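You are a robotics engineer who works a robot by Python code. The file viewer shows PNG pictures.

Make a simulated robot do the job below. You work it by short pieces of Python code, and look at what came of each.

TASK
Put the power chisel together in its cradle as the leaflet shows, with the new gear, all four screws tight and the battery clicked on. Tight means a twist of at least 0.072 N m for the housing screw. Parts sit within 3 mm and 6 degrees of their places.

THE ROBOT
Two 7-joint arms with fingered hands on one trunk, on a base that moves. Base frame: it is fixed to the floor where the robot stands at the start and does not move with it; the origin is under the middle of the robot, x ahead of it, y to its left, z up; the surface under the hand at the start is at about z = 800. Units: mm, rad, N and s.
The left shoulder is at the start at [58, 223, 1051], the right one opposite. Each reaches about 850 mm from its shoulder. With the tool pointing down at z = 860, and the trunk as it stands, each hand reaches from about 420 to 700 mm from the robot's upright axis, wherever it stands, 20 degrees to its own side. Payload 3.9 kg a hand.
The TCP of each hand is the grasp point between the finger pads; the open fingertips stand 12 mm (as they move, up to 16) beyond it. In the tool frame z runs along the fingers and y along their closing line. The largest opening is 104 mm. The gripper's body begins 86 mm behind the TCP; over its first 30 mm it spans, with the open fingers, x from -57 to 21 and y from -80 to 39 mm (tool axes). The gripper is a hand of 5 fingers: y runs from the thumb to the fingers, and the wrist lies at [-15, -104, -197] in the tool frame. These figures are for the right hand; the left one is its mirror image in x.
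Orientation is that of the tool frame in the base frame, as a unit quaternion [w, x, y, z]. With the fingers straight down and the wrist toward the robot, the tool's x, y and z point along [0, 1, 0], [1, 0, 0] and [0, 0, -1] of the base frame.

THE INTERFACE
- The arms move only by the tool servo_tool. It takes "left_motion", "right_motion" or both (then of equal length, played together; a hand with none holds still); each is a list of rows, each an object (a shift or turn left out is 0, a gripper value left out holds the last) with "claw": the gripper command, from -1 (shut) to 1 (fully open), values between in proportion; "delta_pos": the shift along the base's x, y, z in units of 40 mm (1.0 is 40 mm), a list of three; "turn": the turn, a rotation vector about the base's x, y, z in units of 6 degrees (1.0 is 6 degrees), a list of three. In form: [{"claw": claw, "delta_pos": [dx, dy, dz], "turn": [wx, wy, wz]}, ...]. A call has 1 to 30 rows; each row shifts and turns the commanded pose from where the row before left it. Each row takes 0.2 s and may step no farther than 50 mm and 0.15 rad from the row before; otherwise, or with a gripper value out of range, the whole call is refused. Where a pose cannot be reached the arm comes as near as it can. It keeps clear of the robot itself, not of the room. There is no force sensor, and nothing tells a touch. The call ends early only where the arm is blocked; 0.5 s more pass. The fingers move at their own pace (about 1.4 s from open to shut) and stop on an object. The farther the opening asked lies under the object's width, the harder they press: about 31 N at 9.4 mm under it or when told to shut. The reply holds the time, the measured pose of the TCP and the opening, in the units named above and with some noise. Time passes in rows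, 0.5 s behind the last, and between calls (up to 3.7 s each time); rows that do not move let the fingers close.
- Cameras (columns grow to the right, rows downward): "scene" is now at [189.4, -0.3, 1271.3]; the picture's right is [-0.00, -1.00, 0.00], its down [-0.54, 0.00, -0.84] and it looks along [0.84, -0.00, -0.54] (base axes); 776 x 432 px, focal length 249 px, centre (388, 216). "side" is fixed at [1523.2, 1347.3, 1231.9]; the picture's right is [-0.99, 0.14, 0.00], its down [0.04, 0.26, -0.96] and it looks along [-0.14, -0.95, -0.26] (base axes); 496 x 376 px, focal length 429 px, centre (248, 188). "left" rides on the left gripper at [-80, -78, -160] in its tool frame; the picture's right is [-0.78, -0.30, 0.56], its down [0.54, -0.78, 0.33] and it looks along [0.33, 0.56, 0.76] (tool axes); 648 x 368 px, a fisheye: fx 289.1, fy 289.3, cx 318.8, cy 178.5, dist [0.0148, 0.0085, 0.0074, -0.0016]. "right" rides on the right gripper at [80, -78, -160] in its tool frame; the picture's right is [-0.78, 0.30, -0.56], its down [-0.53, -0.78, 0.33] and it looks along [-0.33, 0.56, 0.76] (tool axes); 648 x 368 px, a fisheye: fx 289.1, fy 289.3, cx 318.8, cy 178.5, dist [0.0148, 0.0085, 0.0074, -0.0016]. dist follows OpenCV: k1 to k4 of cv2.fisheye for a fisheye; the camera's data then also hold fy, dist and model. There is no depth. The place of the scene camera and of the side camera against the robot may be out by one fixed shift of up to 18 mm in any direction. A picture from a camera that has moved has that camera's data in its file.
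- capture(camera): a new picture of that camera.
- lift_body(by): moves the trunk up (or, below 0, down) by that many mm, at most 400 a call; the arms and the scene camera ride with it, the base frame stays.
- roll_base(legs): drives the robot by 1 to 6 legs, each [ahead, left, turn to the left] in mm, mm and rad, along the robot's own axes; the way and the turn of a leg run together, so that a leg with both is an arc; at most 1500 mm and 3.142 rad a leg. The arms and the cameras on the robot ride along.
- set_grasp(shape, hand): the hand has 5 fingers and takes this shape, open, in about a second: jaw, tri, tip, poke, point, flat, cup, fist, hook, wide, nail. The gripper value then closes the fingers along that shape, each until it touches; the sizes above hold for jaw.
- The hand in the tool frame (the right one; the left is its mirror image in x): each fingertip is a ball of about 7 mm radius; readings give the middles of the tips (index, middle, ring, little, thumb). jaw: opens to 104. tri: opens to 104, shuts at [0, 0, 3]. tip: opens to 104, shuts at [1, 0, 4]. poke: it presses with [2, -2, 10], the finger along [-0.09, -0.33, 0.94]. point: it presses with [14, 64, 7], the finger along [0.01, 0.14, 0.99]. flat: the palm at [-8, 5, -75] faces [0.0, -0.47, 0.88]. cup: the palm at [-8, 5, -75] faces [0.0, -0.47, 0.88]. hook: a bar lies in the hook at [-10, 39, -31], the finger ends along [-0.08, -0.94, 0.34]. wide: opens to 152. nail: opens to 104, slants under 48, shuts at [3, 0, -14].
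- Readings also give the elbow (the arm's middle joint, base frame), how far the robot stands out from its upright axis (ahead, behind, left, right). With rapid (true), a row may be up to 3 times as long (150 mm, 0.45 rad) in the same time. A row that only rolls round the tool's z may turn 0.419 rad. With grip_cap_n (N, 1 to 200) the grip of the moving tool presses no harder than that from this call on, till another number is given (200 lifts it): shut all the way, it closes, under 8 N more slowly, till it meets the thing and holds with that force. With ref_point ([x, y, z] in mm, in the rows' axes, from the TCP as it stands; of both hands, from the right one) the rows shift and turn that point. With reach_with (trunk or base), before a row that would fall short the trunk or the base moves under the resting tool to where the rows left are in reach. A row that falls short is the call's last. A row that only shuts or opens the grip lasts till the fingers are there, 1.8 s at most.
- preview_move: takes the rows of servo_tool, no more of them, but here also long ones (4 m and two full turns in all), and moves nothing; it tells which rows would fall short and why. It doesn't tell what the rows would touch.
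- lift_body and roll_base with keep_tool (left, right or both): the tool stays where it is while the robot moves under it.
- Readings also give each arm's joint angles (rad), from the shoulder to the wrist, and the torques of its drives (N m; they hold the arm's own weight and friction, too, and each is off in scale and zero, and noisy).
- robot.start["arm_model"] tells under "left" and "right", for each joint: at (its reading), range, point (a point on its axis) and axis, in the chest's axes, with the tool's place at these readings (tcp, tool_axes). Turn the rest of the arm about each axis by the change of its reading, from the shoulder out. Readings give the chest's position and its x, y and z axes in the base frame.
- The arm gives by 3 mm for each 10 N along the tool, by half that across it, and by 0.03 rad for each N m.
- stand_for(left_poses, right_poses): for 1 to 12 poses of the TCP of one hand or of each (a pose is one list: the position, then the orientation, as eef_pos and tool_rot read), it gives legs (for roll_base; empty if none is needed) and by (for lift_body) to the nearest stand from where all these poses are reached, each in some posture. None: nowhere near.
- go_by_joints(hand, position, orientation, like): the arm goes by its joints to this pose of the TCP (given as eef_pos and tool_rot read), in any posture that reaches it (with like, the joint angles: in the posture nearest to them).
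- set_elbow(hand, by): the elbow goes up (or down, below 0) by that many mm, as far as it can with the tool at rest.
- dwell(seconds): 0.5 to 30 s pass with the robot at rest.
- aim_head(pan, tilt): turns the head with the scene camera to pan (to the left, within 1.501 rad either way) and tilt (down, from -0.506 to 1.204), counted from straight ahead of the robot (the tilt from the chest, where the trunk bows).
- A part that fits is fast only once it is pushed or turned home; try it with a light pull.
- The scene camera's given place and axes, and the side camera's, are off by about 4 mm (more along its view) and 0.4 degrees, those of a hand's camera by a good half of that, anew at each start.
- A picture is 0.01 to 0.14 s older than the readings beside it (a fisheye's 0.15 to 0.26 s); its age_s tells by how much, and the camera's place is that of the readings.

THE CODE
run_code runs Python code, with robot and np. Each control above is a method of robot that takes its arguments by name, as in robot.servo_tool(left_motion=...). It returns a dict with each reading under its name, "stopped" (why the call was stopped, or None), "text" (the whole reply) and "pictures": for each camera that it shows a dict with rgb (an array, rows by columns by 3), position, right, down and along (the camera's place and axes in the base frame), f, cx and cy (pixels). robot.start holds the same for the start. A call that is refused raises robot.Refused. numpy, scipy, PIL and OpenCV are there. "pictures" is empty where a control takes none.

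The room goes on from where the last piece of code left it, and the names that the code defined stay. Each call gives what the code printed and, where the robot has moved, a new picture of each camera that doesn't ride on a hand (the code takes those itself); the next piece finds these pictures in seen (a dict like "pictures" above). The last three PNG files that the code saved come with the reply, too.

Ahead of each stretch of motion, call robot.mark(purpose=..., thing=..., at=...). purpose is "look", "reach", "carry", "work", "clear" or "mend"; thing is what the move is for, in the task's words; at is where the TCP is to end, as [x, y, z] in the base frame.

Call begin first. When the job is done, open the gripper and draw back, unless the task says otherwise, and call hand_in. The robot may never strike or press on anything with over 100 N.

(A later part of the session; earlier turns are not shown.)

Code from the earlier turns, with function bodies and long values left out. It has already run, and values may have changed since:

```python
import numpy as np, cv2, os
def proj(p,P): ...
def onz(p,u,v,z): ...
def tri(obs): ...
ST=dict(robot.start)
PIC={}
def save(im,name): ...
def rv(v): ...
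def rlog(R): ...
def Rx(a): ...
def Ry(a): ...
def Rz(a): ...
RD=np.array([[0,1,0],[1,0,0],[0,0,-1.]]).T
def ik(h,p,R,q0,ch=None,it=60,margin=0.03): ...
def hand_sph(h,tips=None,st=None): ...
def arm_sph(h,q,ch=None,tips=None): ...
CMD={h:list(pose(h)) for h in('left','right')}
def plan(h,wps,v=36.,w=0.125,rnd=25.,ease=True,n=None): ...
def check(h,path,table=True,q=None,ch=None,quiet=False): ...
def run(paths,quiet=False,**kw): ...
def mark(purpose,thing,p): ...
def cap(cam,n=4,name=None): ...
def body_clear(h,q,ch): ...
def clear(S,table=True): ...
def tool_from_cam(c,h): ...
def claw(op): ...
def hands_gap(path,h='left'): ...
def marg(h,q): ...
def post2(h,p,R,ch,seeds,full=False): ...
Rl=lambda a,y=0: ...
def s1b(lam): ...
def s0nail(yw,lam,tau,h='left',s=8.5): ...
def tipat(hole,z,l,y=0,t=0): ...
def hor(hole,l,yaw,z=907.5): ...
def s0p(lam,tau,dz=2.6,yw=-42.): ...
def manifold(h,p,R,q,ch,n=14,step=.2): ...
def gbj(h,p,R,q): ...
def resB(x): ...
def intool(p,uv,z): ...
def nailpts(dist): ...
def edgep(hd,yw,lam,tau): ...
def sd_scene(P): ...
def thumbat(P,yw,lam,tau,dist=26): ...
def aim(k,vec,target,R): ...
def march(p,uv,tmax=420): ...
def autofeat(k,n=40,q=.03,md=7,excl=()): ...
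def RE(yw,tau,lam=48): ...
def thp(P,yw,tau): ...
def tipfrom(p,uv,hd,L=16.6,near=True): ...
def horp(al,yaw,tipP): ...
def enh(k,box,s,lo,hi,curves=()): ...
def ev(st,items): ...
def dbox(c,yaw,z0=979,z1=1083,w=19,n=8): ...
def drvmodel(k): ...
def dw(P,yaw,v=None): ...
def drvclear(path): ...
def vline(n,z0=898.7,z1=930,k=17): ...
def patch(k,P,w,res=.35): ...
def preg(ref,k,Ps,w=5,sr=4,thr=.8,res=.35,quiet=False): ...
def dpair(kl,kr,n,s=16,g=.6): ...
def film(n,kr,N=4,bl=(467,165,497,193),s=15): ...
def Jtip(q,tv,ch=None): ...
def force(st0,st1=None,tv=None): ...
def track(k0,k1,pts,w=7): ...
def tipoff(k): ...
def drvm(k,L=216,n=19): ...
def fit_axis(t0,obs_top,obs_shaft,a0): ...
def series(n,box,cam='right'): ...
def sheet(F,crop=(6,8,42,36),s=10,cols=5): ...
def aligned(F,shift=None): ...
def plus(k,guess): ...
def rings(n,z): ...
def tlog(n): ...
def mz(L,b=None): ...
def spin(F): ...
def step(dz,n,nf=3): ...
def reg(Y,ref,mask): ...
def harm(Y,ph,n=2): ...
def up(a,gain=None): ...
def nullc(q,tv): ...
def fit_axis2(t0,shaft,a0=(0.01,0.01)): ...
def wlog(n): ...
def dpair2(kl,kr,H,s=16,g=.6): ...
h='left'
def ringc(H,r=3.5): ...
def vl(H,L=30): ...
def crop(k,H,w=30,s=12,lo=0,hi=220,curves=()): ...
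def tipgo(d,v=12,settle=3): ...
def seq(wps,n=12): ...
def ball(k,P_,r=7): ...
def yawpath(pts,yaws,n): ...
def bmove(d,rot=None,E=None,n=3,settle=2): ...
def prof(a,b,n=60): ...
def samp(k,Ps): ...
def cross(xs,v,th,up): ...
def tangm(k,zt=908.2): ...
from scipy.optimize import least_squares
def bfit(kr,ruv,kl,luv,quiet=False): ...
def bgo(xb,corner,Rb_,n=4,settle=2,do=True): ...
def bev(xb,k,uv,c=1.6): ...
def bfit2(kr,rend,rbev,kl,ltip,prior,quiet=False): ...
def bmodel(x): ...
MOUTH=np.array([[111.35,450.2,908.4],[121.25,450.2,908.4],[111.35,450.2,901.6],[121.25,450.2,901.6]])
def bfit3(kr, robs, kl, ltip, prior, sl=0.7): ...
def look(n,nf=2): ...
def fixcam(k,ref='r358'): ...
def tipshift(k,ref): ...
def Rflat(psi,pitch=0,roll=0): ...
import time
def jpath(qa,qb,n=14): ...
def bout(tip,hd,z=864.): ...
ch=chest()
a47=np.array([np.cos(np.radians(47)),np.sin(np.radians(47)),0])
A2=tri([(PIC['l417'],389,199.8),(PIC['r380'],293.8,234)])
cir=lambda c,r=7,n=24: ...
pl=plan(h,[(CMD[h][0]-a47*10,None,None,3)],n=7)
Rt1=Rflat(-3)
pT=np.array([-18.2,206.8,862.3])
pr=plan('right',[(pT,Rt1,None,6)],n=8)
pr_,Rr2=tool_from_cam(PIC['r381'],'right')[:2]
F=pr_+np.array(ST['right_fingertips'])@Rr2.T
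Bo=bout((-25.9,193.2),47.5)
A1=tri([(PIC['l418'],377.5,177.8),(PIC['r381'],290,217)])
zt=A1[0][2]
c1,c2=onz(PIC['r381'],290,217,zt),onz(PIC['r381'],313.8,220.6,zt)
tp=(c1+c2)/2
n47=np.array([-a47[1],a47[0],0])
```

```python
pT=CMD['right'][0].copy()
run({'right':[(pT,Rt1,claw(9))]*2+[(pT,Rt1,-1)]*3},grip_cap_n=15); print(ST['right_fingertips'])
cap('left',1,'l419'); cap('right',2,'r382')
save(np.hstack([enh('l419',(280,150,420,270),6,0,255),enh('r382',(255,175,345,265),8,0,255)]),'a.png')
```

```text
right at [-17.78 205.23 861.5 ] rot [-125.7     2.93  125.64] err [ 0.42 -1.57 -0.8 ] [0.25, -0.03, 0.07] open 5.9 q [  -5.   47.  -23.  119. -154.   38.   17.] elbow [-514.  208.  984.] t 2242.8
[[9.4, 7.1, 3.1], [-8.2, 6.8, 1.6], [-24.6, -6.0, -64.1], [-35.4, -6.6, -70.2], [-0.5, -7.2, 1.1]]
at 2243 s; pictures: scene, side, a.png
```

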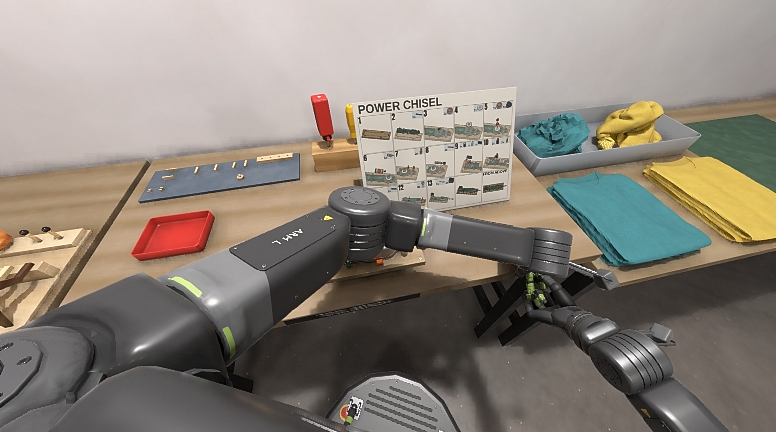

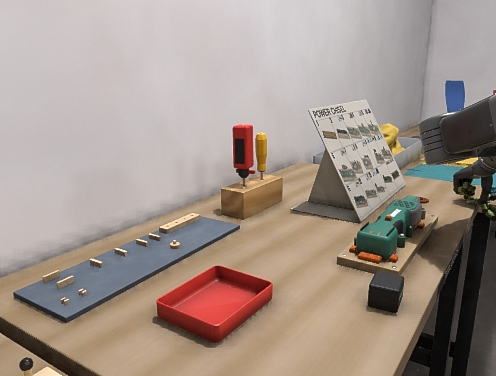

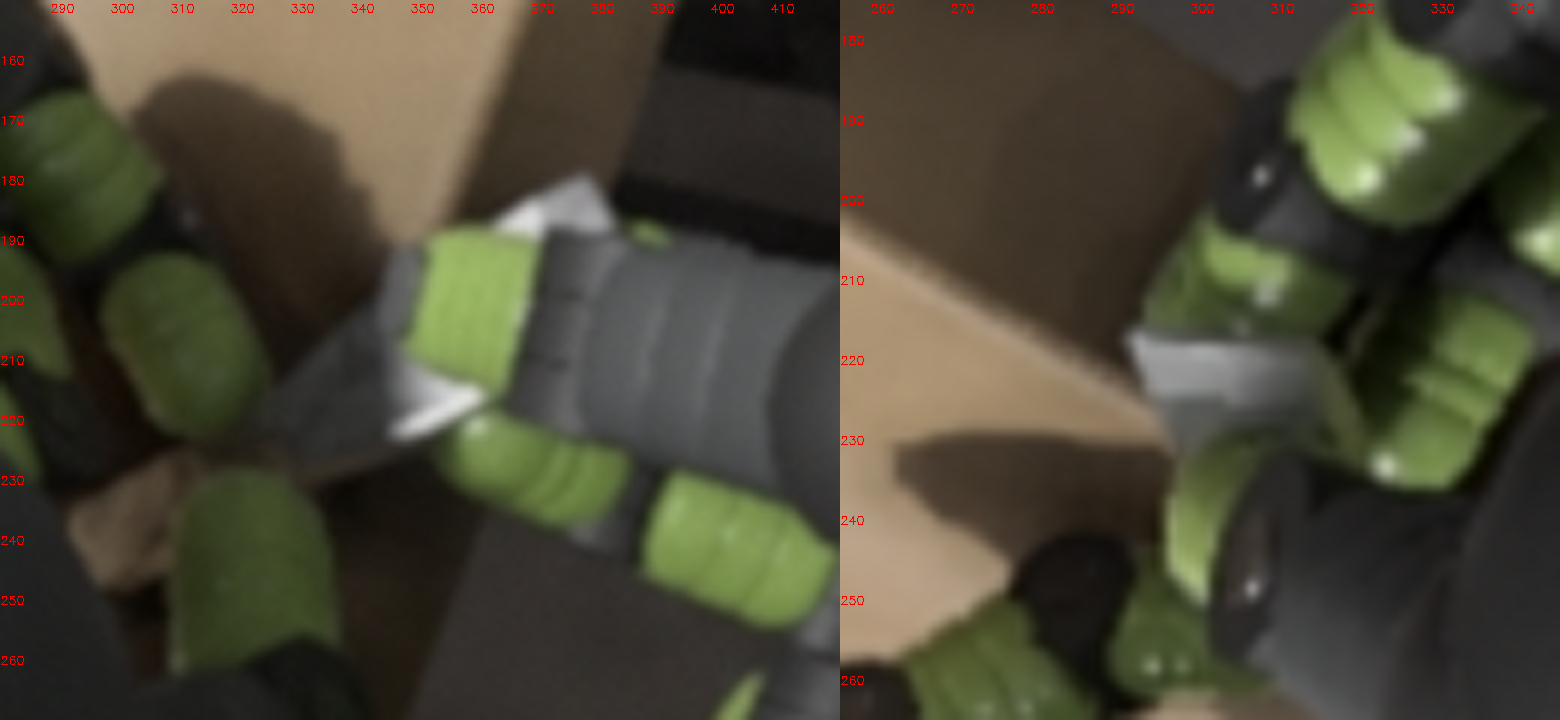

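```python
mark('clear','blade',CMD[h][0]+[6,8,32])
pL=CMD[h][0].copy()
run({h:[(pL,CMD[h][1],claw(20))]*2},grip_cap_n=40,quiet=True)
pa=plan(h,[(pL+[0,0,14],None,None,7),(pL+[14,16,36],None,None,10)])
run({h:pa+[pa[-1]]*2})
cap('left',1,'l420')
mark('carry','blade',pT+[0,0,60])
run({'right':[(pT+[0,0,z],Rt1,-1) for z in (2,4,6,6,6)]}); print(ST['right_fingertips'])
cap('left',2,'l421'); cap('right',1,'r383')
save(np.hstack([enh('l420',(320,190,440,290),5,0,255),enh('l421',(320,190,440,290),5,0,255),enh('r383',(280,190,340,252),8,0,255)[:500,:400] if False else cv2.resize(np.array(enh('r383',(270,190,345,265),8,0,255)),(500,500))]),'a.png')
```

```text
left at [ 24.27 245.65 888.1 ] rot [  0.3    0.38 -42.63] err [-0.57  0.42 -0.5 ] [0.41, 0.24, 0.37] open 20.6 q [ 70.  -5. -89.  79.  34. -78.  74.] elbow [  60.  615. 1100.] t 2246.5
right at [-17.9  207.01 868.9 ] rot [-125.7     2.93  125.64] err [0.3  0.21 0.6 ] [0.25, -0.03, 0.07] open 5.7 q [  -4.   48.  -23.  120. -153.   39.   17.] elbow [-513.  205.  988.] t 2247.6
[[9.4, 7.1, 3.1], [-9.0, 7.1, 2.2], [-25.2, -4.2, -66.8], [-36.6, -5.0, -70.9], [-0.3, -7.3, 0.8]]
at 2248 s; pictures: scene, side, a.png
```

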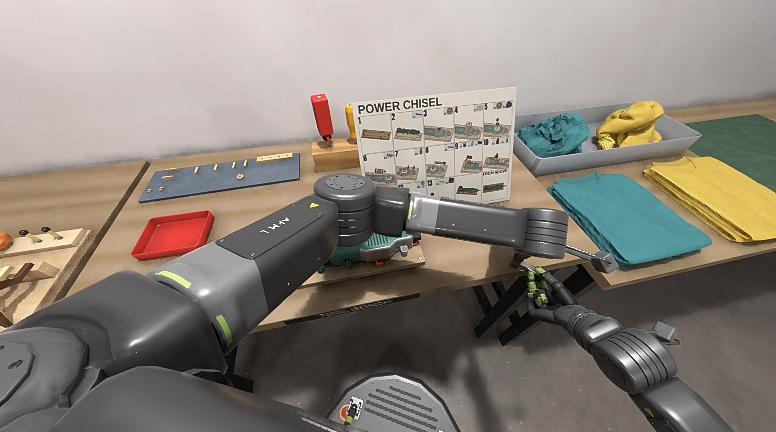

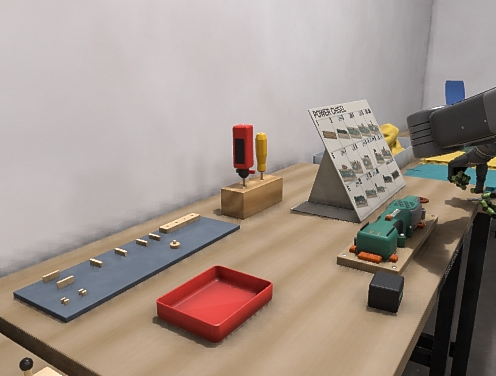

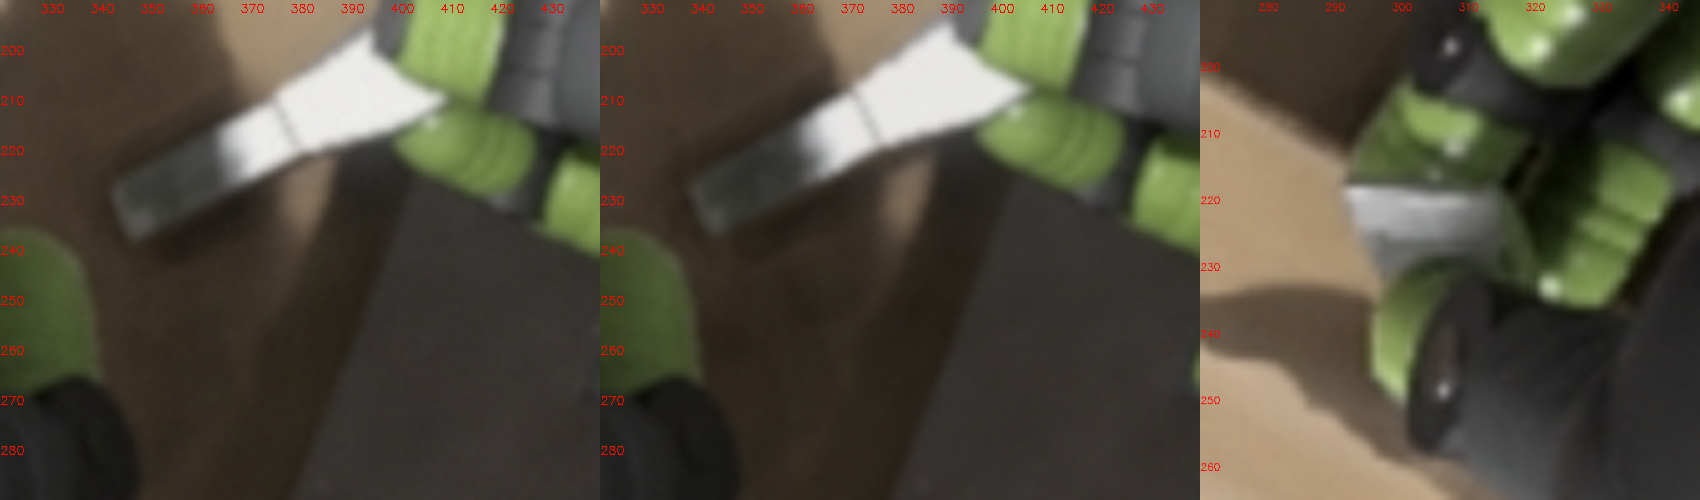

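```python
qr=np.array(ST['right_joint angles']); ql=np.array(ST['left_joint angles'])
Rins=Rx(-8)@Rz(42.5+6)@Rt1; pins=np.array([118,397,910.])
s=post2('right',pins,Rins,ch,[np.radians([27,22,-35,99,-115,67,-37]),qr]); print(s[0],np.degrees(s[1]).round(0)); SR=arm_sph('right',s[1])
print(clear(SR))
CR=np.c_[[-0.78,-0.30,0.56],[0.54,-0.78,0.33],[0.33,0.56,0.76]]; u_,_,vt_=np.linalg.svd(CR); CR=u_@vt_; cL=np.array([-80,-78,-160.])
HL=hand_sph('left'); T=np.array([116,447,906.])
def segd(a,b,S):
    d=b-a; t=np.clip((S[:,:3]-a)@d/(d@d),0,1); return (np.linalg.norm(S[:,:3]-a-t[:,None]*d,axis=1)-S[:,3]).min()
rng=np.random.default_rng(1); cand=[]
for it in range(40000):
    az=rng.uniform(-180,180); el=rng.uniform(15,75); D=rng.uniform(90,170)
    dv=np.array([np.cos(np.radians(el))*np.cos(np.radians(az)),np.cos(np.radians(el))*np.sin(np.radians(az)),np.sin(np.radians(el))])
    if dv[1]>0.1: continue
    c=T+D*dv
    if segd(c,T,SR)<6: continue
    uu,vv=rng.uniform(-230,270),rng.uniform(-150,160); th_=np.hypot(uu,vv)/289
    dc=np.array([np.sin(th_)*uu/np.hypot(uu,vv),np.sin(th_)*vv/np.hypot(uu,vv),np.cos(th_)]); dt=CR@dc
    axx=np.cross(dt,-dv); R=rv(axx/np.linalg.norm(axx)*np.arccos(np.clip(dt@-dv,-1,1))); R=rv(-dv*rng.uniform(0,6.283))@R
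    p=c-R@cL; S=np.c_[p+HL[:,:3]@R.T,HL[:,3]]
    if segd(c,T,S[:-2])<14: continue
    if min(v[0] for v in clear(S).values())<18: continue
    if (np.linalg.norm(S[:,None,:3]-SR[None,:,:3],axis=2)-S[:,None,3]-SR[None,:,3]).min()<20: continue
    cand.append((D,az,el,uu,vv,p,R))
print(len(cand)); cand.sort(key=lambda c:c[0]); res=[]; t0=time.time()
for c in cand:
    if time.time()-t0>40: break
    q,e1,e2=ik('left',c[5],c[6],ql,ch,it=40)
    if e1>.5 or e2>.003: continue
    S=arm_sph('left',q,ch); g=(np.linalg.norm(S[:,None,:3]-SR[None,:,:3],axis=2)-S[:,None,3]-SR[None,:,3]).min()
    if marg('left',q)<6 or g<20 or min(v[0] for v in clear(S).values())<18 or body_clear('left',q,ch)<15: continue
    res.append(c+(q,)); 
    if len(res)<=28: print(len(res)-1,np.round(c[:5]),c[5].round(0),np.degrees(rlog(c[6]@RD.T)).round(0),np.degrees(q).round(0),round(g))
```

```text
42.65838294220548 [  31.   26.  -41.  101. -120.   64.  -35.]
{'leaf': (81.0, 0), 'wall': (516.0, 0), 'block': (353.0, 0), 'tools': (379.0, 0), 'bin': (384.0, 25), 'cradle': (41.0, 4), 'bat': (442.0, 4), 'red': (555.0, 4), 'works': (58.0, 4), 'btn': (263.0, 4), 'table': (10.0, 6)}
989
0 [  90.    9.   57.  173. -100.] [-25. 466. 936.] [14. 72. 75.] [  53.   22.  -59.   89.  106. -109.  165.] 74
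1 [  92. -170.   71.  252.  -81.] [206. 313. 908.] [  61.  -33. -125.] [  91.   10. -113.   79.   56.  -43.  -31.] 32
2 [  96. -173.   17.  169.  156.] [ 208.  435. 1002.] [ 26. -73. -38.] [  86.   18. -130.  108.  -25. -106.   83.] 41
3 [ 96. 175.  31. 242.  83.] [195. 348. 981.] [ 52. -61. -85.] [  94.   17. -123.  105.   -4.  -65.   39.] 38
4 [  97. -164.   27.  161.    2.] [218. 485. 967.] [ 57. -34. -38.] [  89.   13. -119.  102.   19. -108.   59.] 30
5 [ 100.   10.   58.  239. -122.] [-26. 480. 984.] [28. 76. 77.] [  65.   25.  -73.   84.  128. -108.  164.] 82
6 [101. 175.  55. 265.  -3.] [193. 318. 946.] [  56.  -46. -112.] [  94.   15. -116.   93.   30.  -44.    1.] 31
7 [103. 176.  55. 187.  79.] [189. 343. 896.] [  39.  -27. -110.] [  87.   18. -109.   87.   51.  -42.   -7.] 25
8 [ 104. -179.   22.   54.  -71.] [208. 496. 946.] [ 73. -18. -54.] [  89.   11. -118.   97.   32. -104.   37.] 46
9 [ 104. -164.   38.  197.  -18.] [224. 480. 978.] [ 59. -30. -43.] [  90.   14. -116.  101.   23. -105.   52.] 39
10 [ 104. -179.   39.  182.   77.] [227. 416. 955.] [ 37. -43. -62.] [  87.   25. -114.  106.    4.  -76.   55.] 63
11 [ 104. -151.   39.  262.  104.] [ 232.  453. 1007.] [ 49. -48. -36.] [  91.   14. -120.  103.    9. -106.   64.] 27
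12 [ 106. -160.   49.  264.  105.] [242. 460. 994.] [ 38. -46. -37.] [  89.   21. -116.  107.    4.  -99.   69.] 43
13 [ 106. -173.   27.  261.  -16.] [ 198.  379. 1018.] [ 80. -55. -68.] [  99.    2. -130.  101.   13.  -93.   33.] 41
14 [ 106. -167.   34.  165.  -83.] [219. 468. 991.] [ 79. -23. -53.] [  93.    6. -120.   94.   32. -105.   33.] 40
15 [ 107. -178.   31.  255.  129.] [ 202.  385. 1017.] [ 40. -68. -62.] [  94.   18. -126.  110.  -15.  -85.   62.] 59
16 [107. 173.  52. 175. -13.] [219. 379. 928.] [ 58. -27. -98.] [  90.   17. -111.   93.   37.  -61.    5.] 39
17 [ 107. -171.   44.  264.  152.] [ 230.  393. 1004.] [ 32. -58. -58.] [  89.   24. -117.  107.  -10.  -78.   64.] 55
18 [ 108. -172.   33.  189.   66.] [212. 377. 947.] [ 59. -37. -81.] [  91.   13. -116.   97.   21.  -72.   27.] 34
19 [ 110. -167.   32.  180.    1.] [220. 429. 972.] [ 68. -32. -62.] [  92.   10. -118.   98.   24.  -93.   35.] 42
20 [111. 175.  30. 168.  27.] [210. 409. 965.] [ 55. -44. -72.] [  92.   18. -119.  106.   10.  -80.   41.] 45
21 [111. 172.  73. 187. -90.] [197. 330. 908.] [  63.  -26. -132.] [  90.   10. -110.   79.   64.  -51.  -43.] 21
22 [111. 168.  68. 237. -76.] [228. 351. 951.] [  57.  -35. -105.] [  93.   17. -111.   90.   39.  -51.   -4.] 54
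23 [ 113. -146.   69.  220.  142.] [191. 330. 880.] [  17.  -14. -103.] [  81.   17. -100.   73.   76.  -39.  -19.] 44
24 [ 114. -171.   58.  269.  111.] [231. 359. 966.] [ 31. -42. -79.] [  87.   25. -107.   99.   14.  -53.   38.] 64
25 [114. 175.  38. 192.  28.] [209. 388. 964.] [ 54. -42. -81.] [  92.   18. -116.  104.   15.  -71.   31.] 42
26 [ 115. -142.   69.  245.   92.] [187. 322. 881.] [  27.  -14. -114.] [ 82.  13. -99.  69.  79. -46. -34.] 49
27 [ 116. -161.   50.  250.   26.] [219. 350. 943.] [ 60. -29. -95.] [  91.   11. -111.   88.   36.  -63.    6.] 49
at 2248 s; pictures: none, as the robot has not moved
```

```python
def info(i):
    c=res[i]; S=arm_sph('left',c[7],ch); g=(np.linalg.norm(S[:,None,:3]-SR[None,:,:3],axis=2)-S[:,None,3]-SR[None,:,3]).min()
    return min(v[0] for v in clear(S).values()),round(g),round(marg('left',c[7]))
print(len(res))
for i,c in enumerate(res):
    if (c[2]>60 and c[1]<-100) or (c[2]<38 and -172<c[1]<-140):
        inf=info(i)
        if inf[0]>=24 and inf[1]>=30 and inf[2]>=12 and c[0]<150: print(i,np.round(c[:5]),c[5].round(0),np.degrees(rlog(c[6]@RD.T)).round(0),np.degrees(c[7]).round(0),inf)
```

```text
180
19 [ 110. -167.   32.  180.    1.] [220. 429. 972.] [ 68. -32. -62.] [  92.   10. -118.   98.   24.  -93.   35.] (26.0, 42, 22)
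39 [ 121. -158.   36.  204.  149.] [220. 400. 979.] [ 39. -46. -54.] [  89.   18. -115.  104.    6.  -86.   59.] (36.0, 31, 29)
40 [ 122. -170.   31.  168.   16.] [208. 420. 967.] [ 66. -32. -66.] [  92.   10. -117.   99.   25.  -90.   34.] (33.0, 46, 25)
52 [ 131. -168.   25.  226.  123.] [ 184.  373. 1002.] [ 53. -57. -65.] [  95.   10. -124.  106.    3.  -89.   51.] (77.0, 45, 23)
54 [ 133. -147.   72.  248.   36.] [171. 313. 899.] [  35.  -16. -128.] [ 84.  10. -99.  70.  83. -51. -48.] (36.0, 36, 33)
64 [ 138. -150.   62.  196.  111.] [193. 349. 900.] [ 31. -10. -98.] [ 83.  15. -98.  79.  63. -54.  -6.] (24.0, 47, 38)
69 [ 140. -162.   64.  230.  123.] [207. 344. 939.] [ 26. -26. -90.] [  86.   22. -101.   90.   43.  -46.   16.] (31.0, 70, 45)
86 [ 145. -159.   66.  265.   96.] [167. 302. 930.] [  29.  -26. -117.] [  89.   14. -103.   80.   73.  -40.  -26.] (56.0, 41, 37)
at 2248 s; pictures: none, as the robot has not moved
```

```python
VA,VB=res[69],res[39]
Eg=Rt1.T@np.array([38.7,36.7,0.8]); Rg=Rt1.T@Rz(47.3-90)
def rpose(E,pitch,yaw,roll=0):
    Rb=Rz(yaw)@Rx(pitch)@Ry(roll); R=Rb@Rg.T; return np.array(E,float)-R@Eg,R
ps,Rs_=rpose([116.5,438,906],-9,-8); print(ps)
pl=plan(h,[([70,290,940],Rz(-55)@RD,None),(VA[5],VA[6],None)])
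q1=check(h,pl); print(marg(h,q1))
pr=plan('right',[(pT+[0,3,55],None,None,14),([55,300,940],rpose([0,0,0],-9,-20)[1],None,22),(ps+[-3,-18,8],Rs_,None,22),(ps,Rs_,None,8)])
q2=check('right',pr); print(marg('right',q2))
prr=[(CMD['right'][0],CMD['right'][1],-1)]*2+pr
qa,qb=ql.copy(),qr.copy(); g=[]
for i in range(len(prr)):
    a=pl[min(i,len(pl)-1)]; b=prr[i]; qa=ik('left',a[0],a[1],qa)[0]; qb=ik('right',b[0],b[1],qb)[0]
    A=arm_sph('left',qa); B=np.vstack([arm_sph('right',qb),[[*(b[0]+b[1]@Eg*t),6] for t in (0.5,0.75,1)]])
    g.append(round((np.linalg.norm(A[:,None,:3]-B[None,:,:3],axis=2)-A[:,None,3]-B[None,:,3]).min()))
print(g)
```

```text
[105.65 386.32 913.53]
left 11 rows; ik err 0.0 q [ 83.  23. -97.  90.  43. -48.  13.] {'leaf': (31.0, 16, 10), 'table': (41.0, 0, 0)}
46.03863720545839
right 17 rows; ik err 0.0 q [  30.   31.  -48.  111. -136.   58.  -10.] {'cradle': (50.0, 4, 16), 'table': (9.0, 4, 0)}
27.86505822321514
[32, 57, 81, 91, 98, 107, 109, 106, 101, 97, 91, 88, 80, 76, 77, 72, 72, 68, 66]
at 2248 s; pictures: none, as the robot has not moved
```

```python
mark('carry','blade',ps)
run({'left':pl,'right':prr+[prr[-1]]*3}); print(ST['right_fingertips'])
cap('left',3,'l422'); cap('right',1,'r384')
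print(proj(PIC['l422'],np.array([T])))
save(enh('l422',(430,190,648,368),5,0,200,[MOUTH]),'a.png')
save(np.hstack([enh('r383',(270,190,345,265),8,0,255),enh('r384',(270,190,345,265),8,0,255,[MOUTH])]),'b.png')
```

```text
left at [207.62 344.34 938.9 ] rot [ 25.59 -25.51 -89.35] err [ 0.47 -0.02 -0.19] [0.15, 0.13, 0.34] open 20.6 q [ 83.  22. -97.  90.  42. -49.  13.] elbow [ 137.  748. 1173.] t 2252.7
right at [104.68 385.03 912.3 ] rot [ 102.61   22.29 -109.89] err [-0.97 -1.3  -1.23] [0.1, 0.16, -0.09] open 5.6 q [  30.   31.  -47.  112. -136.   58.  -10.] elbow [-342.  203.  965.] t 2252.7
[[7.3, 5.5, 2.9], [-7.5, 7.1, 3.0], [-25.2, -4.2, -66.8], [-36.6, -5.0, -70.9], [-0.3, -7.3, 0.8]]
[[556.41 308.67]]
at 2253 s; pictures: scene, side, a.png, b.png
```

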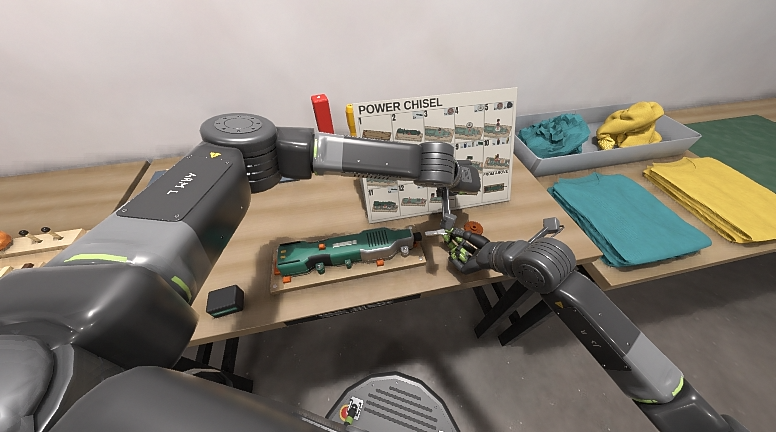

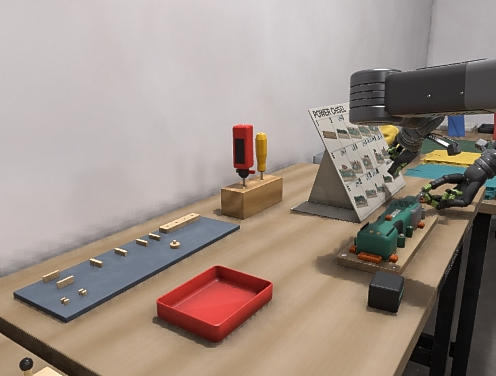

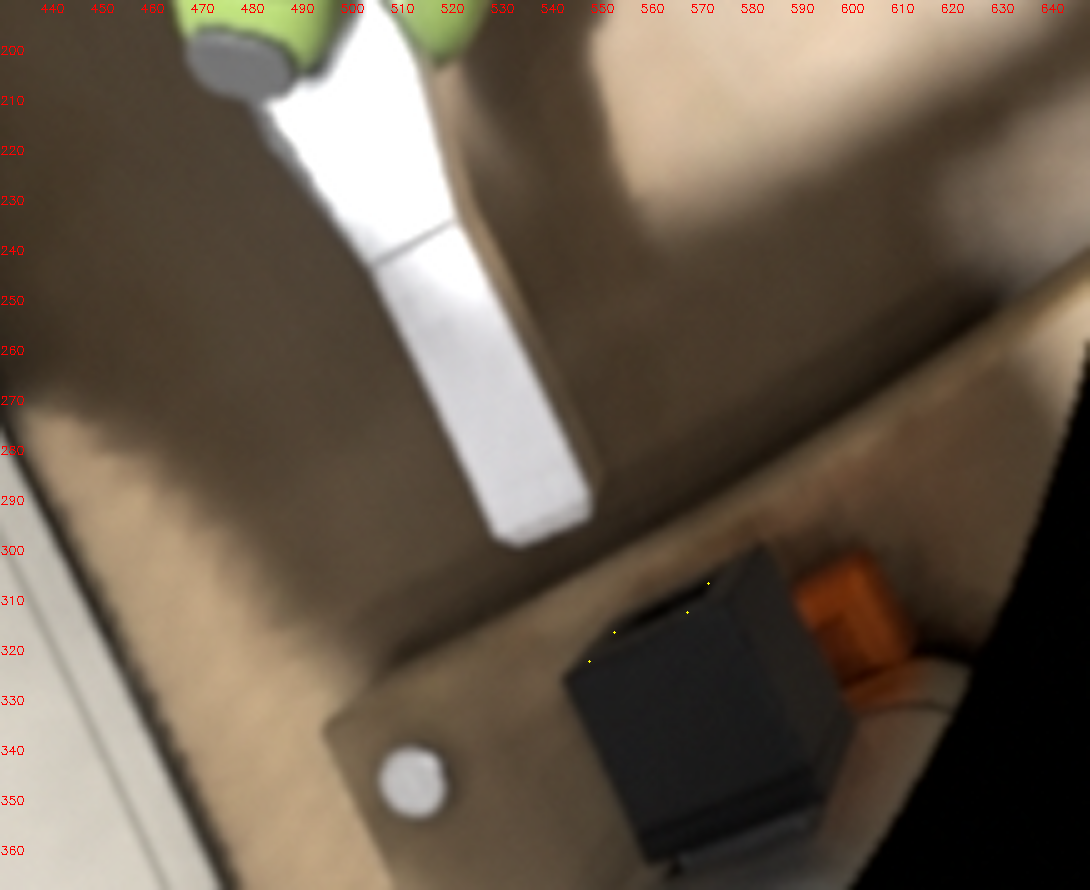

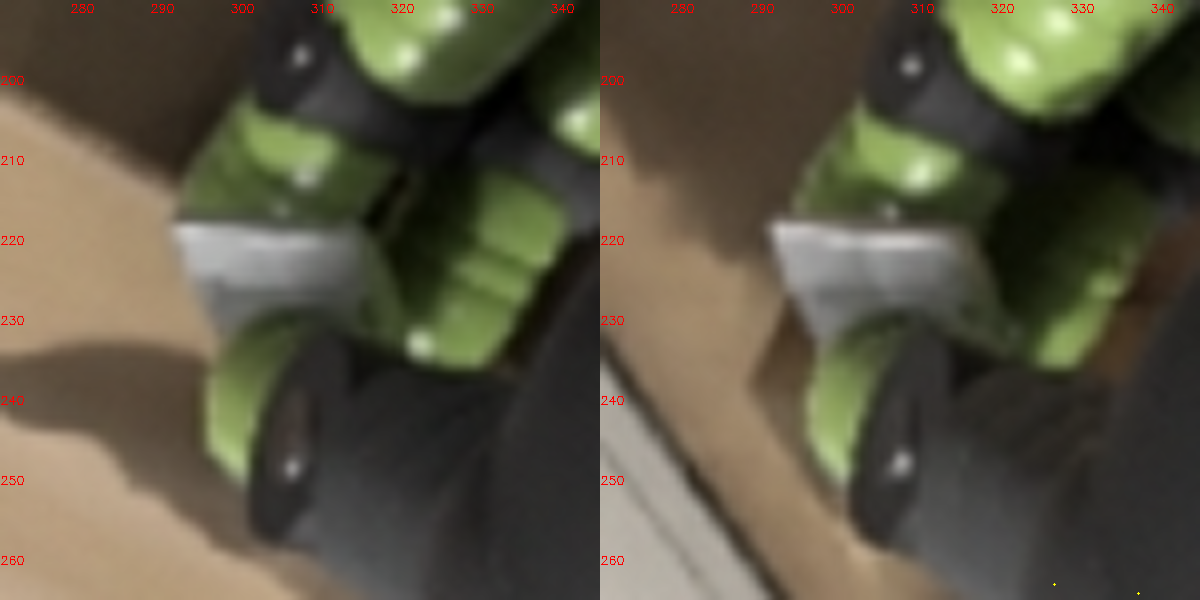

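```python
mark('look','blade',VB[5])
pl=plan(h,[(VB[5],VB[6],None)]); q1=check(h,pl); print(marg(h,q1),hands_gap(pl))
run({h:pl+[pl[-1]]*3})
cap('left',3,'l423'); cap('right',1,'r385'); print(ST['right_fingertips'])
save(enh('l423',(430,200,620,368),6,0,160,[MOUTH]),'a.png')
save(np.hstack([enh('l422',(495,225,565,305),9,20,255),enh('l422',(535,290,605,368),9,10,75,[MOUTH]).copy()[:720] if False else cv2.copyMakeBorder(np.array(enh('l422',(535,288,605,368),9,10,75)),0,0,0,0,0)]),'b.png')
save(np.hstack([enh('r384',(270,190,345,265),6,0,255),enh('r385',(270,190,345,265),6,0,255)]),'c.png')
```

```text
left 8 rows; ik err 0.0 q [ 75.  21. -99. 104.  -4. -86.  44.] {'leaf': (31.0, 16, 0)}
28.64744474087236 17
left at [220.42 399.98 980.6 ] rot [ 39.26 -45.81 -53.76] err [-0.08 -0.19  1.39] [-0.08, 0.06, 0.19] open 20.6 q [ 75.  21. -99. 104.  -4. -87.  44.] elbow [ 128.  744. 1128.] t 2255.1
[[7.8, 5.6, 3.6], [-7.5, 7.1, 3.0], [-25.2, -4.2, -66.8], [-36.6, -5.0, -70.9], [-0.3, -7.3, 0.8]]
at 2255 s; pictures: scene, side, a.png, b.png, c.png
```

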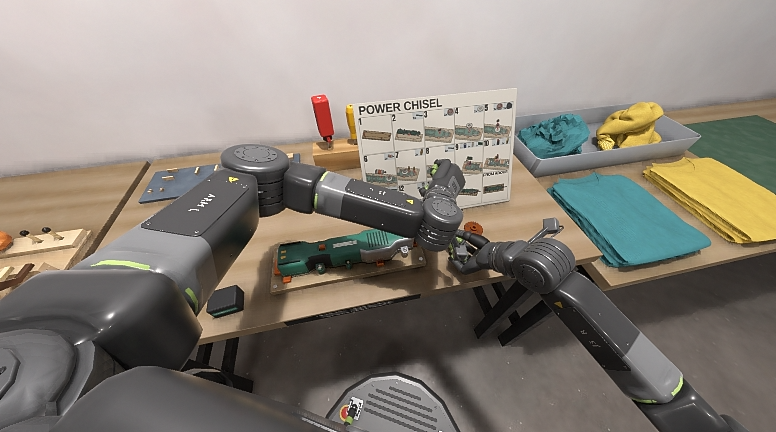

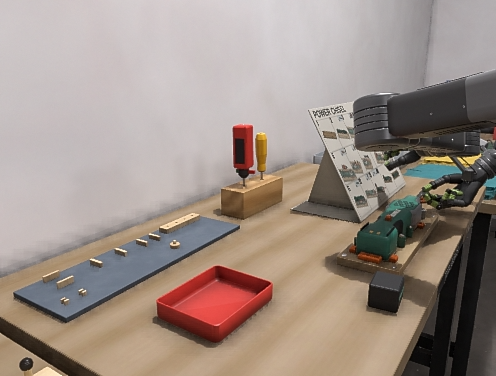

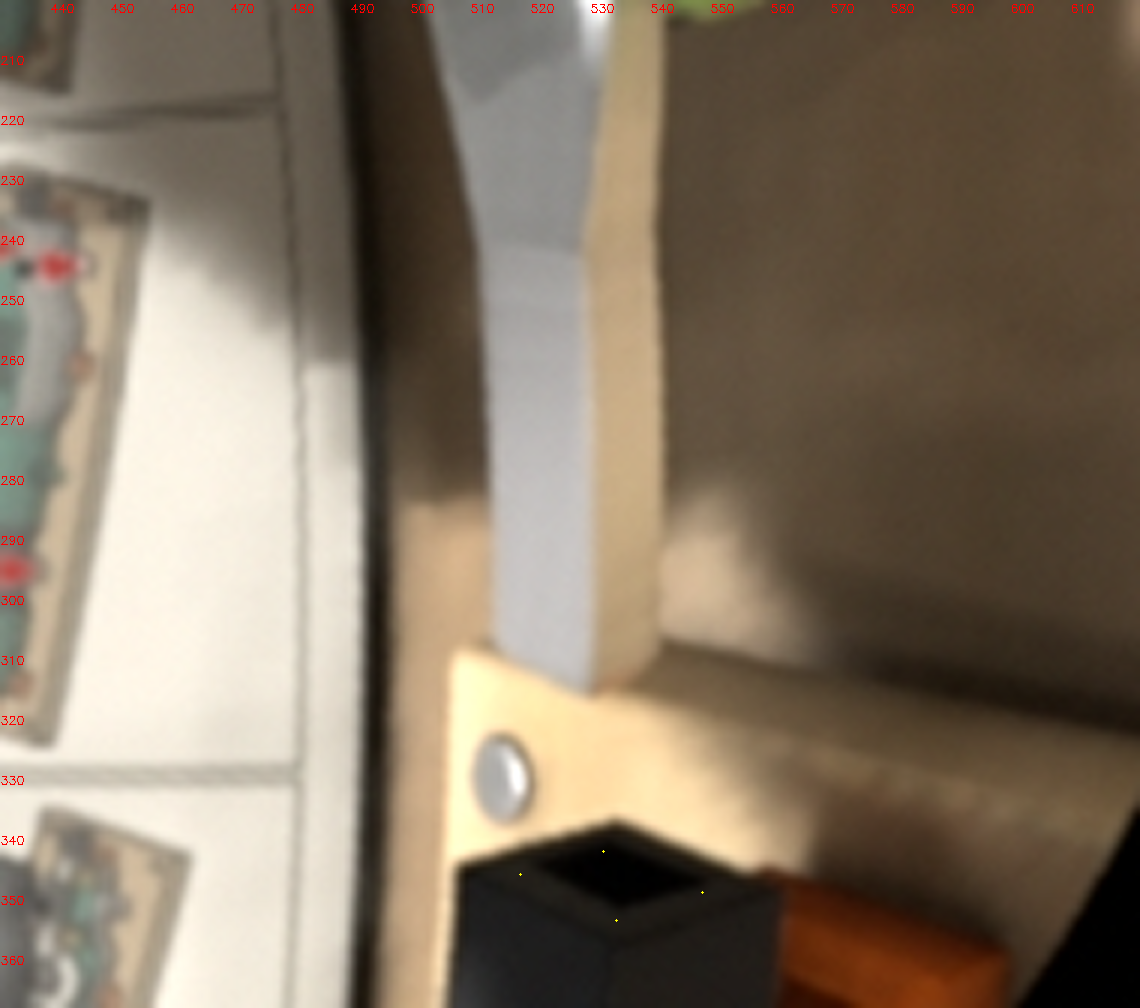

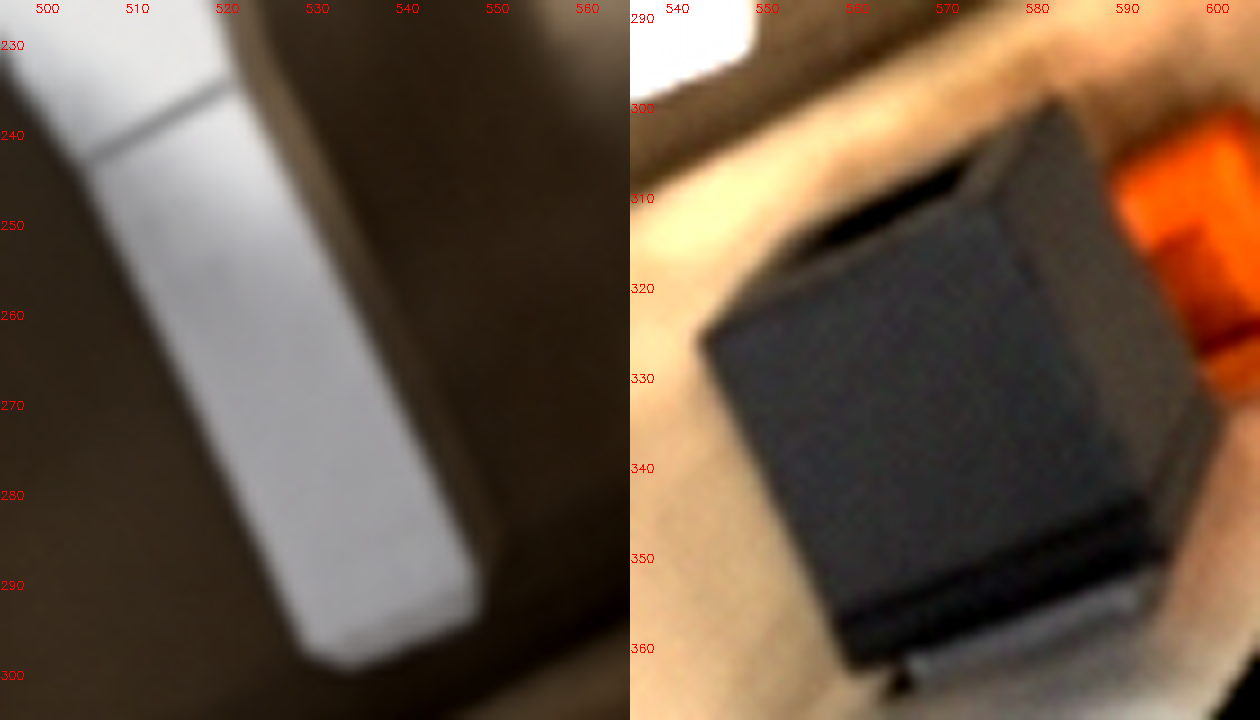

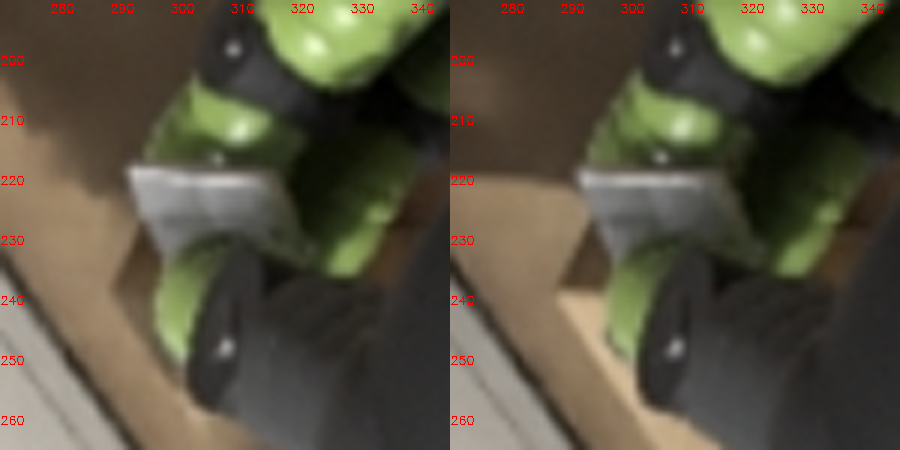

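```python
save(enh('l423',(500,328,566,368),20,5,60),'a.png')
save(np.hstack([enh('l423',(504,290,546,322),17,40,170),enh('l423',(502,226,546,258),17,30,170)]),'b.png')
```

```text
at 2255 s; pictures: a.png, b.png
```

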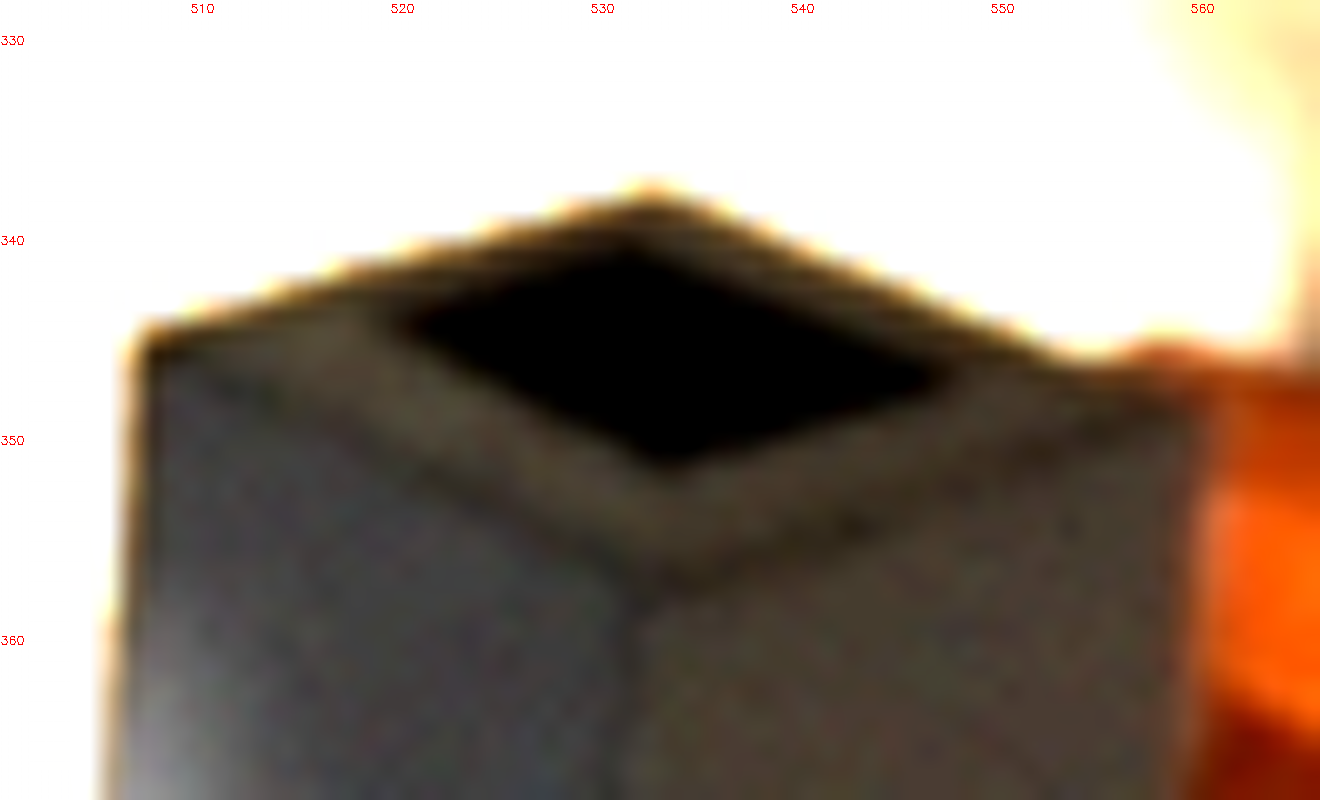

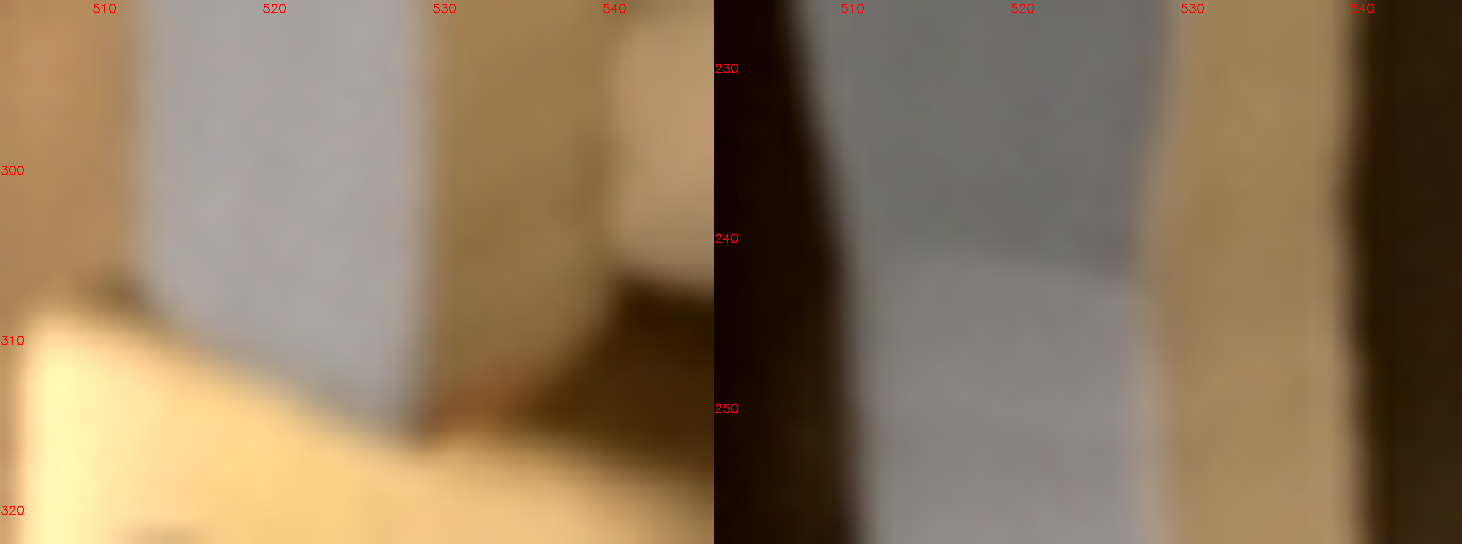

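```python
SKc=np.array([116.2,450.2,905.])
blkA=[((1,1),(542.3,326)),((-1,1),(575.5,311)),((-1,-1),(582,298.5))]
mouA=[((1,1),(548.8,319)),((-1,1),(570.5,309.3)),((-1,-1),(574,304.3)),((1,-1),(553,314.3))]
blkB=[((1,1),(505.7,344.4)),((-1,1),(531.8,357.3)),((-1,-1),(560.7,348.2)),((1,-1),(532.5,336.5))]
mouB=[((1,1),(518.5,344.2)),((-1,1),(533.2,351.8)),((-1,-1),(548.5,346.8)),((1,-1),(531.8,339.8))]
bA=[((1,-1,1),(503.8,243.3),.4),((-1,-1,1),(520.8,234.2),.4),((1,0,1),(528.3,297.8),.6),((-1,0,1),(548,289),.6),((-1,0,-1),(550.5,284),1)]
bB=[((1,-1,1),(509.3,240),.4),((-1,-1,1),(527,242),.4),((-1,-1,-1),(539,237.5),1.5),((1,0,1),(512,306.5),1.5),((-1,0,1),(529,312.5),1.5),((-1,0,-1),(540,307.5),1)]
def res_(x):
    r=[]; Rb=Rz(x[5])@Rx(x[3])@Ry(x[4])
    for k,o,bl,mo,bb in (('l422',x[13:16],blkA,mouA,bA),('l423',x[16:19],blkB,mouB,bB)):
        for (sx,sz),uv in bl: r+=list((proj(PIC[k],(SKc+[sx*x[9],0,sz*x[10]]+o)[None])[0]-uv)/.4)
        for (sx,sz),uv in mo: r+=list((proj(PIC[k],(SKc+[sx*x[11],0,sz*x[12]]+o)[None])[0]-uv)/.5)
        for m,uv,sg in bb: r+=list((proj(PIC[k],(x[:3]+Rb@(np.array(m)*x[6:9])+o)[None])[0]-uv)/np.array([.4 if k=='l423' else sg,sg]))
    r+=list(x[13:19]/1.5)
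    return r
o=least_squares(res_,np.r_[116,437,905,-9,0,-8,4.6,28,3,8.1,6.6,5,3.4,np.zeros(6)]); X_=o.x
print('chamfer start',X_[:3].round(2),'pitch,roll,yaw',X_[3:6].round(1),'w,L,t',X_[6:9].round(2),'block',X_[9:11].round(2),'mouth',X_[11:13].round(2),'offs',X_[13:].round(1),'rms',np.sqrt(np.mean(o.fun**2)).round(2))
print(np.sqrt(np.diag(np.linalg.inv(o.jac.T@o.jac)))[:6].round(2))
print(tool_from_cam(PIC['r385'],'right')[0],CMD['right'][0])
```

```text
chamfer start [120.76 436.53 905.3 ] pitch,roll,yaw [-7.4 -8.5 -9. ] w,L,t [ 4.53 26.66  3.16] block [8.19 6.68] mouth [5.16 3.34] offs [-0.6 -0.  -1.6 -1.  -1.   0.6] rms 1.23
[0.31 0.2  0.31 0.64 1.74 0.63]
[105.78 385.76 914.09] [105.65 386.32 913.53]
at 2255 s; pictures: none, as the robot has not moved
```

```python
def res2_(x):
    r=res_(x[:19]); Rb=Rz(x[5])@Rx(x[3])@Ry(x[4])
    for m,uv in (((7.9,-x[22],0.6),(290.8,217.8)),((-7.9,-x[22],0.6),(313.5,218.7))):
        r+=list((proj(PIC['r385'],(x[:3]+Rb@np.array(m)+x[19:22])[None])[0]-uv)/.35)
    return r+list(x[19:22]/1.5)+[(x[22]-65.7)/1]
o=least_squares(res2_,np.r_[X_,0,0,0,65.7]); X_=o.x
print('chamfer start',X_[:3].round(2),'pitch,roll,yaw',X_[3:6].round(1),'w,L,t',X_[6:9].round(2),'offs',X_[13:].round(1),'rms',np.sqrt(np.mean(o.fun**2)).round(2))
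print(np.sqrt(np.diag(np.linalg.inv(o.jac.T@o.jac)))[:6].round(2))
save(enh('r385',(230,190,430,340),6,0,220,[MOUTH]),'a.png')
```

```text
chamfer start [120.76 436.55 905.29] pitch,roll,yaw [-7.6 -7.8 -9.2] w,L,t [ 4.56 26.67  3.12] offs [-0.6 -0.  -1.5 -1.1 -1.   0.6 -1.2  1.4  0.  65.2] rms 1.17
[0.3  0.2  0.3  0.58 1.1  0.57]
at 2255 s; pictures: a.png
```

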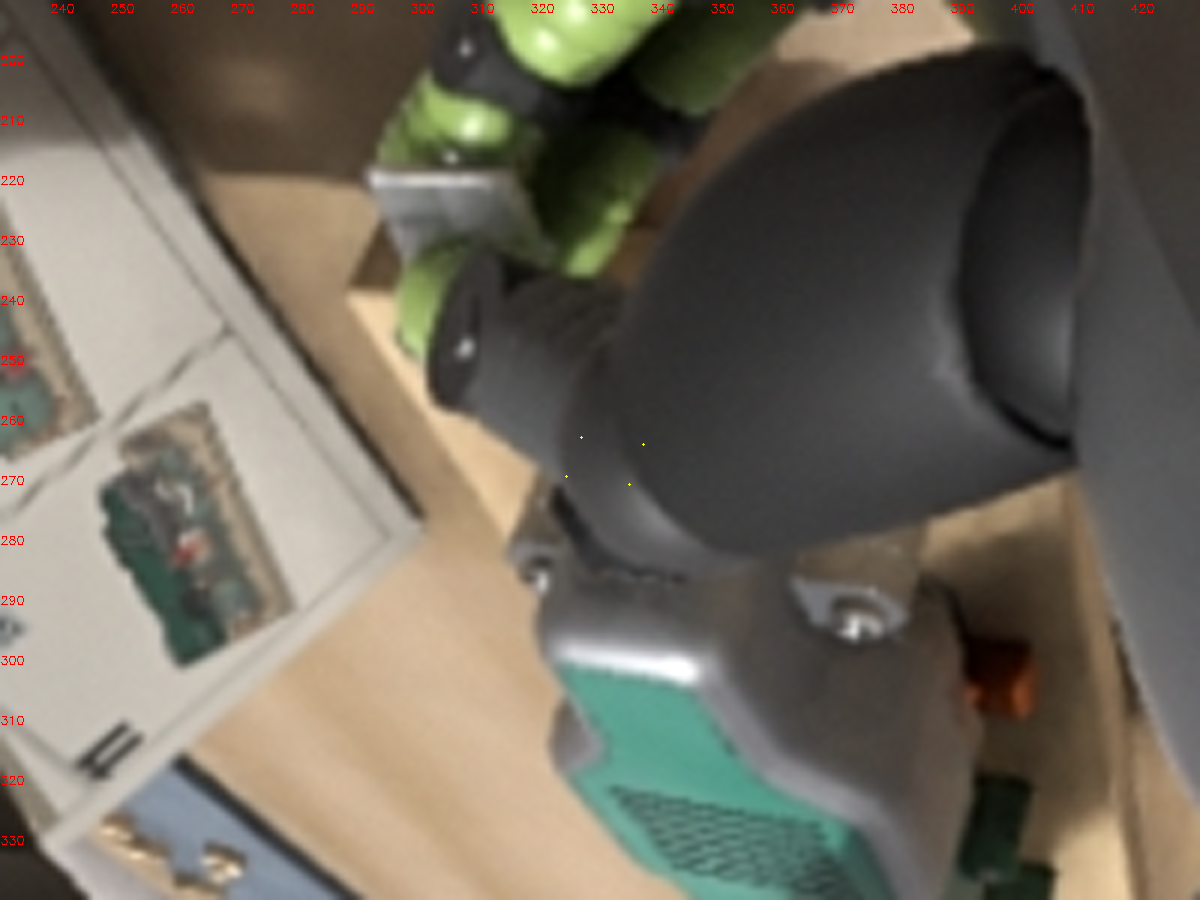

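```python
Rb0=Rz(X_[5])@Rx(X_[3])@Ry(X_[4])
pc0,Rc0=CMD['right'][0].copy(),CMD['right'][1].copy()
Eg=Rc0.T@(X_[:3]-pc0); Rg=Rc0.T@Rb0
def rgap(p,R):
    q=ik('right',p,R,np.array(ST['right_joint angles']))[0]; B=arm_sph('right',q); A=arm_sph('left',ST['left_joint angles'])
    D=np.linalg.norm(A[:,None,:3]-B[None,:,:3],axis=2)-A[:,None,3]-B[None,:,3]; i,j=np.unravel_index(D.argmin(),D.shape)
    print(p.round(1),np.degrees(q).round(0),'gap',D.min().round(0),i,j,A[i].round(0),B[j].round(0),{k:v for k,v in clear(B).items() if v[0]<50})
rgap(pc0,Rc0); rgap(*rpose([116,445,905],-3,-3)); rgap(*rpose([116.2,466,905],0,0)); rgap(*rpose([116.2,476,905],0,0))
```

```text
[105.6 386.3 913.5] [  30.   31.  -47.  111. -136.   58.  -11.] gap 16.0 25 21 [ 17. 410. 981.  24.] [  1. 344. 953.  33.] {'table': (14.0, 6)}
[106.6 393.  910. ] [  35.   31.  -48.  106. -120.   62.  -16.] gap 19.0 25 21 [ 17. 410. 981.  24.] [ 12. 337. 957.  33.] {'cradle': (43.0, 4), 'table': (13.0, 6)}
[109.5 413.4 907.2] [  35.   29.  -49.  103. -116.   61.  -20.] gap 9.0 25 21 [ 17. 410. 981.  24.] [ 18. 350. 951.  33.] {'cradle': (22.0, 4), 'works': (39.0, 4), 'table': (9.0, 6)}
[109.5 423.4 907.2] [  35.   28.  -50.  104. -118.   61.  -18.] gap 1.0 25 21 [ 17. 410. 981.  24.] [ 18. 360. 951.  33.] {'cradle': (13.0, 4), 'works': (29.0, 4), 'table': (9.0, 6)}
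at 2255 s; pictures: none, as the robot has not moved
```

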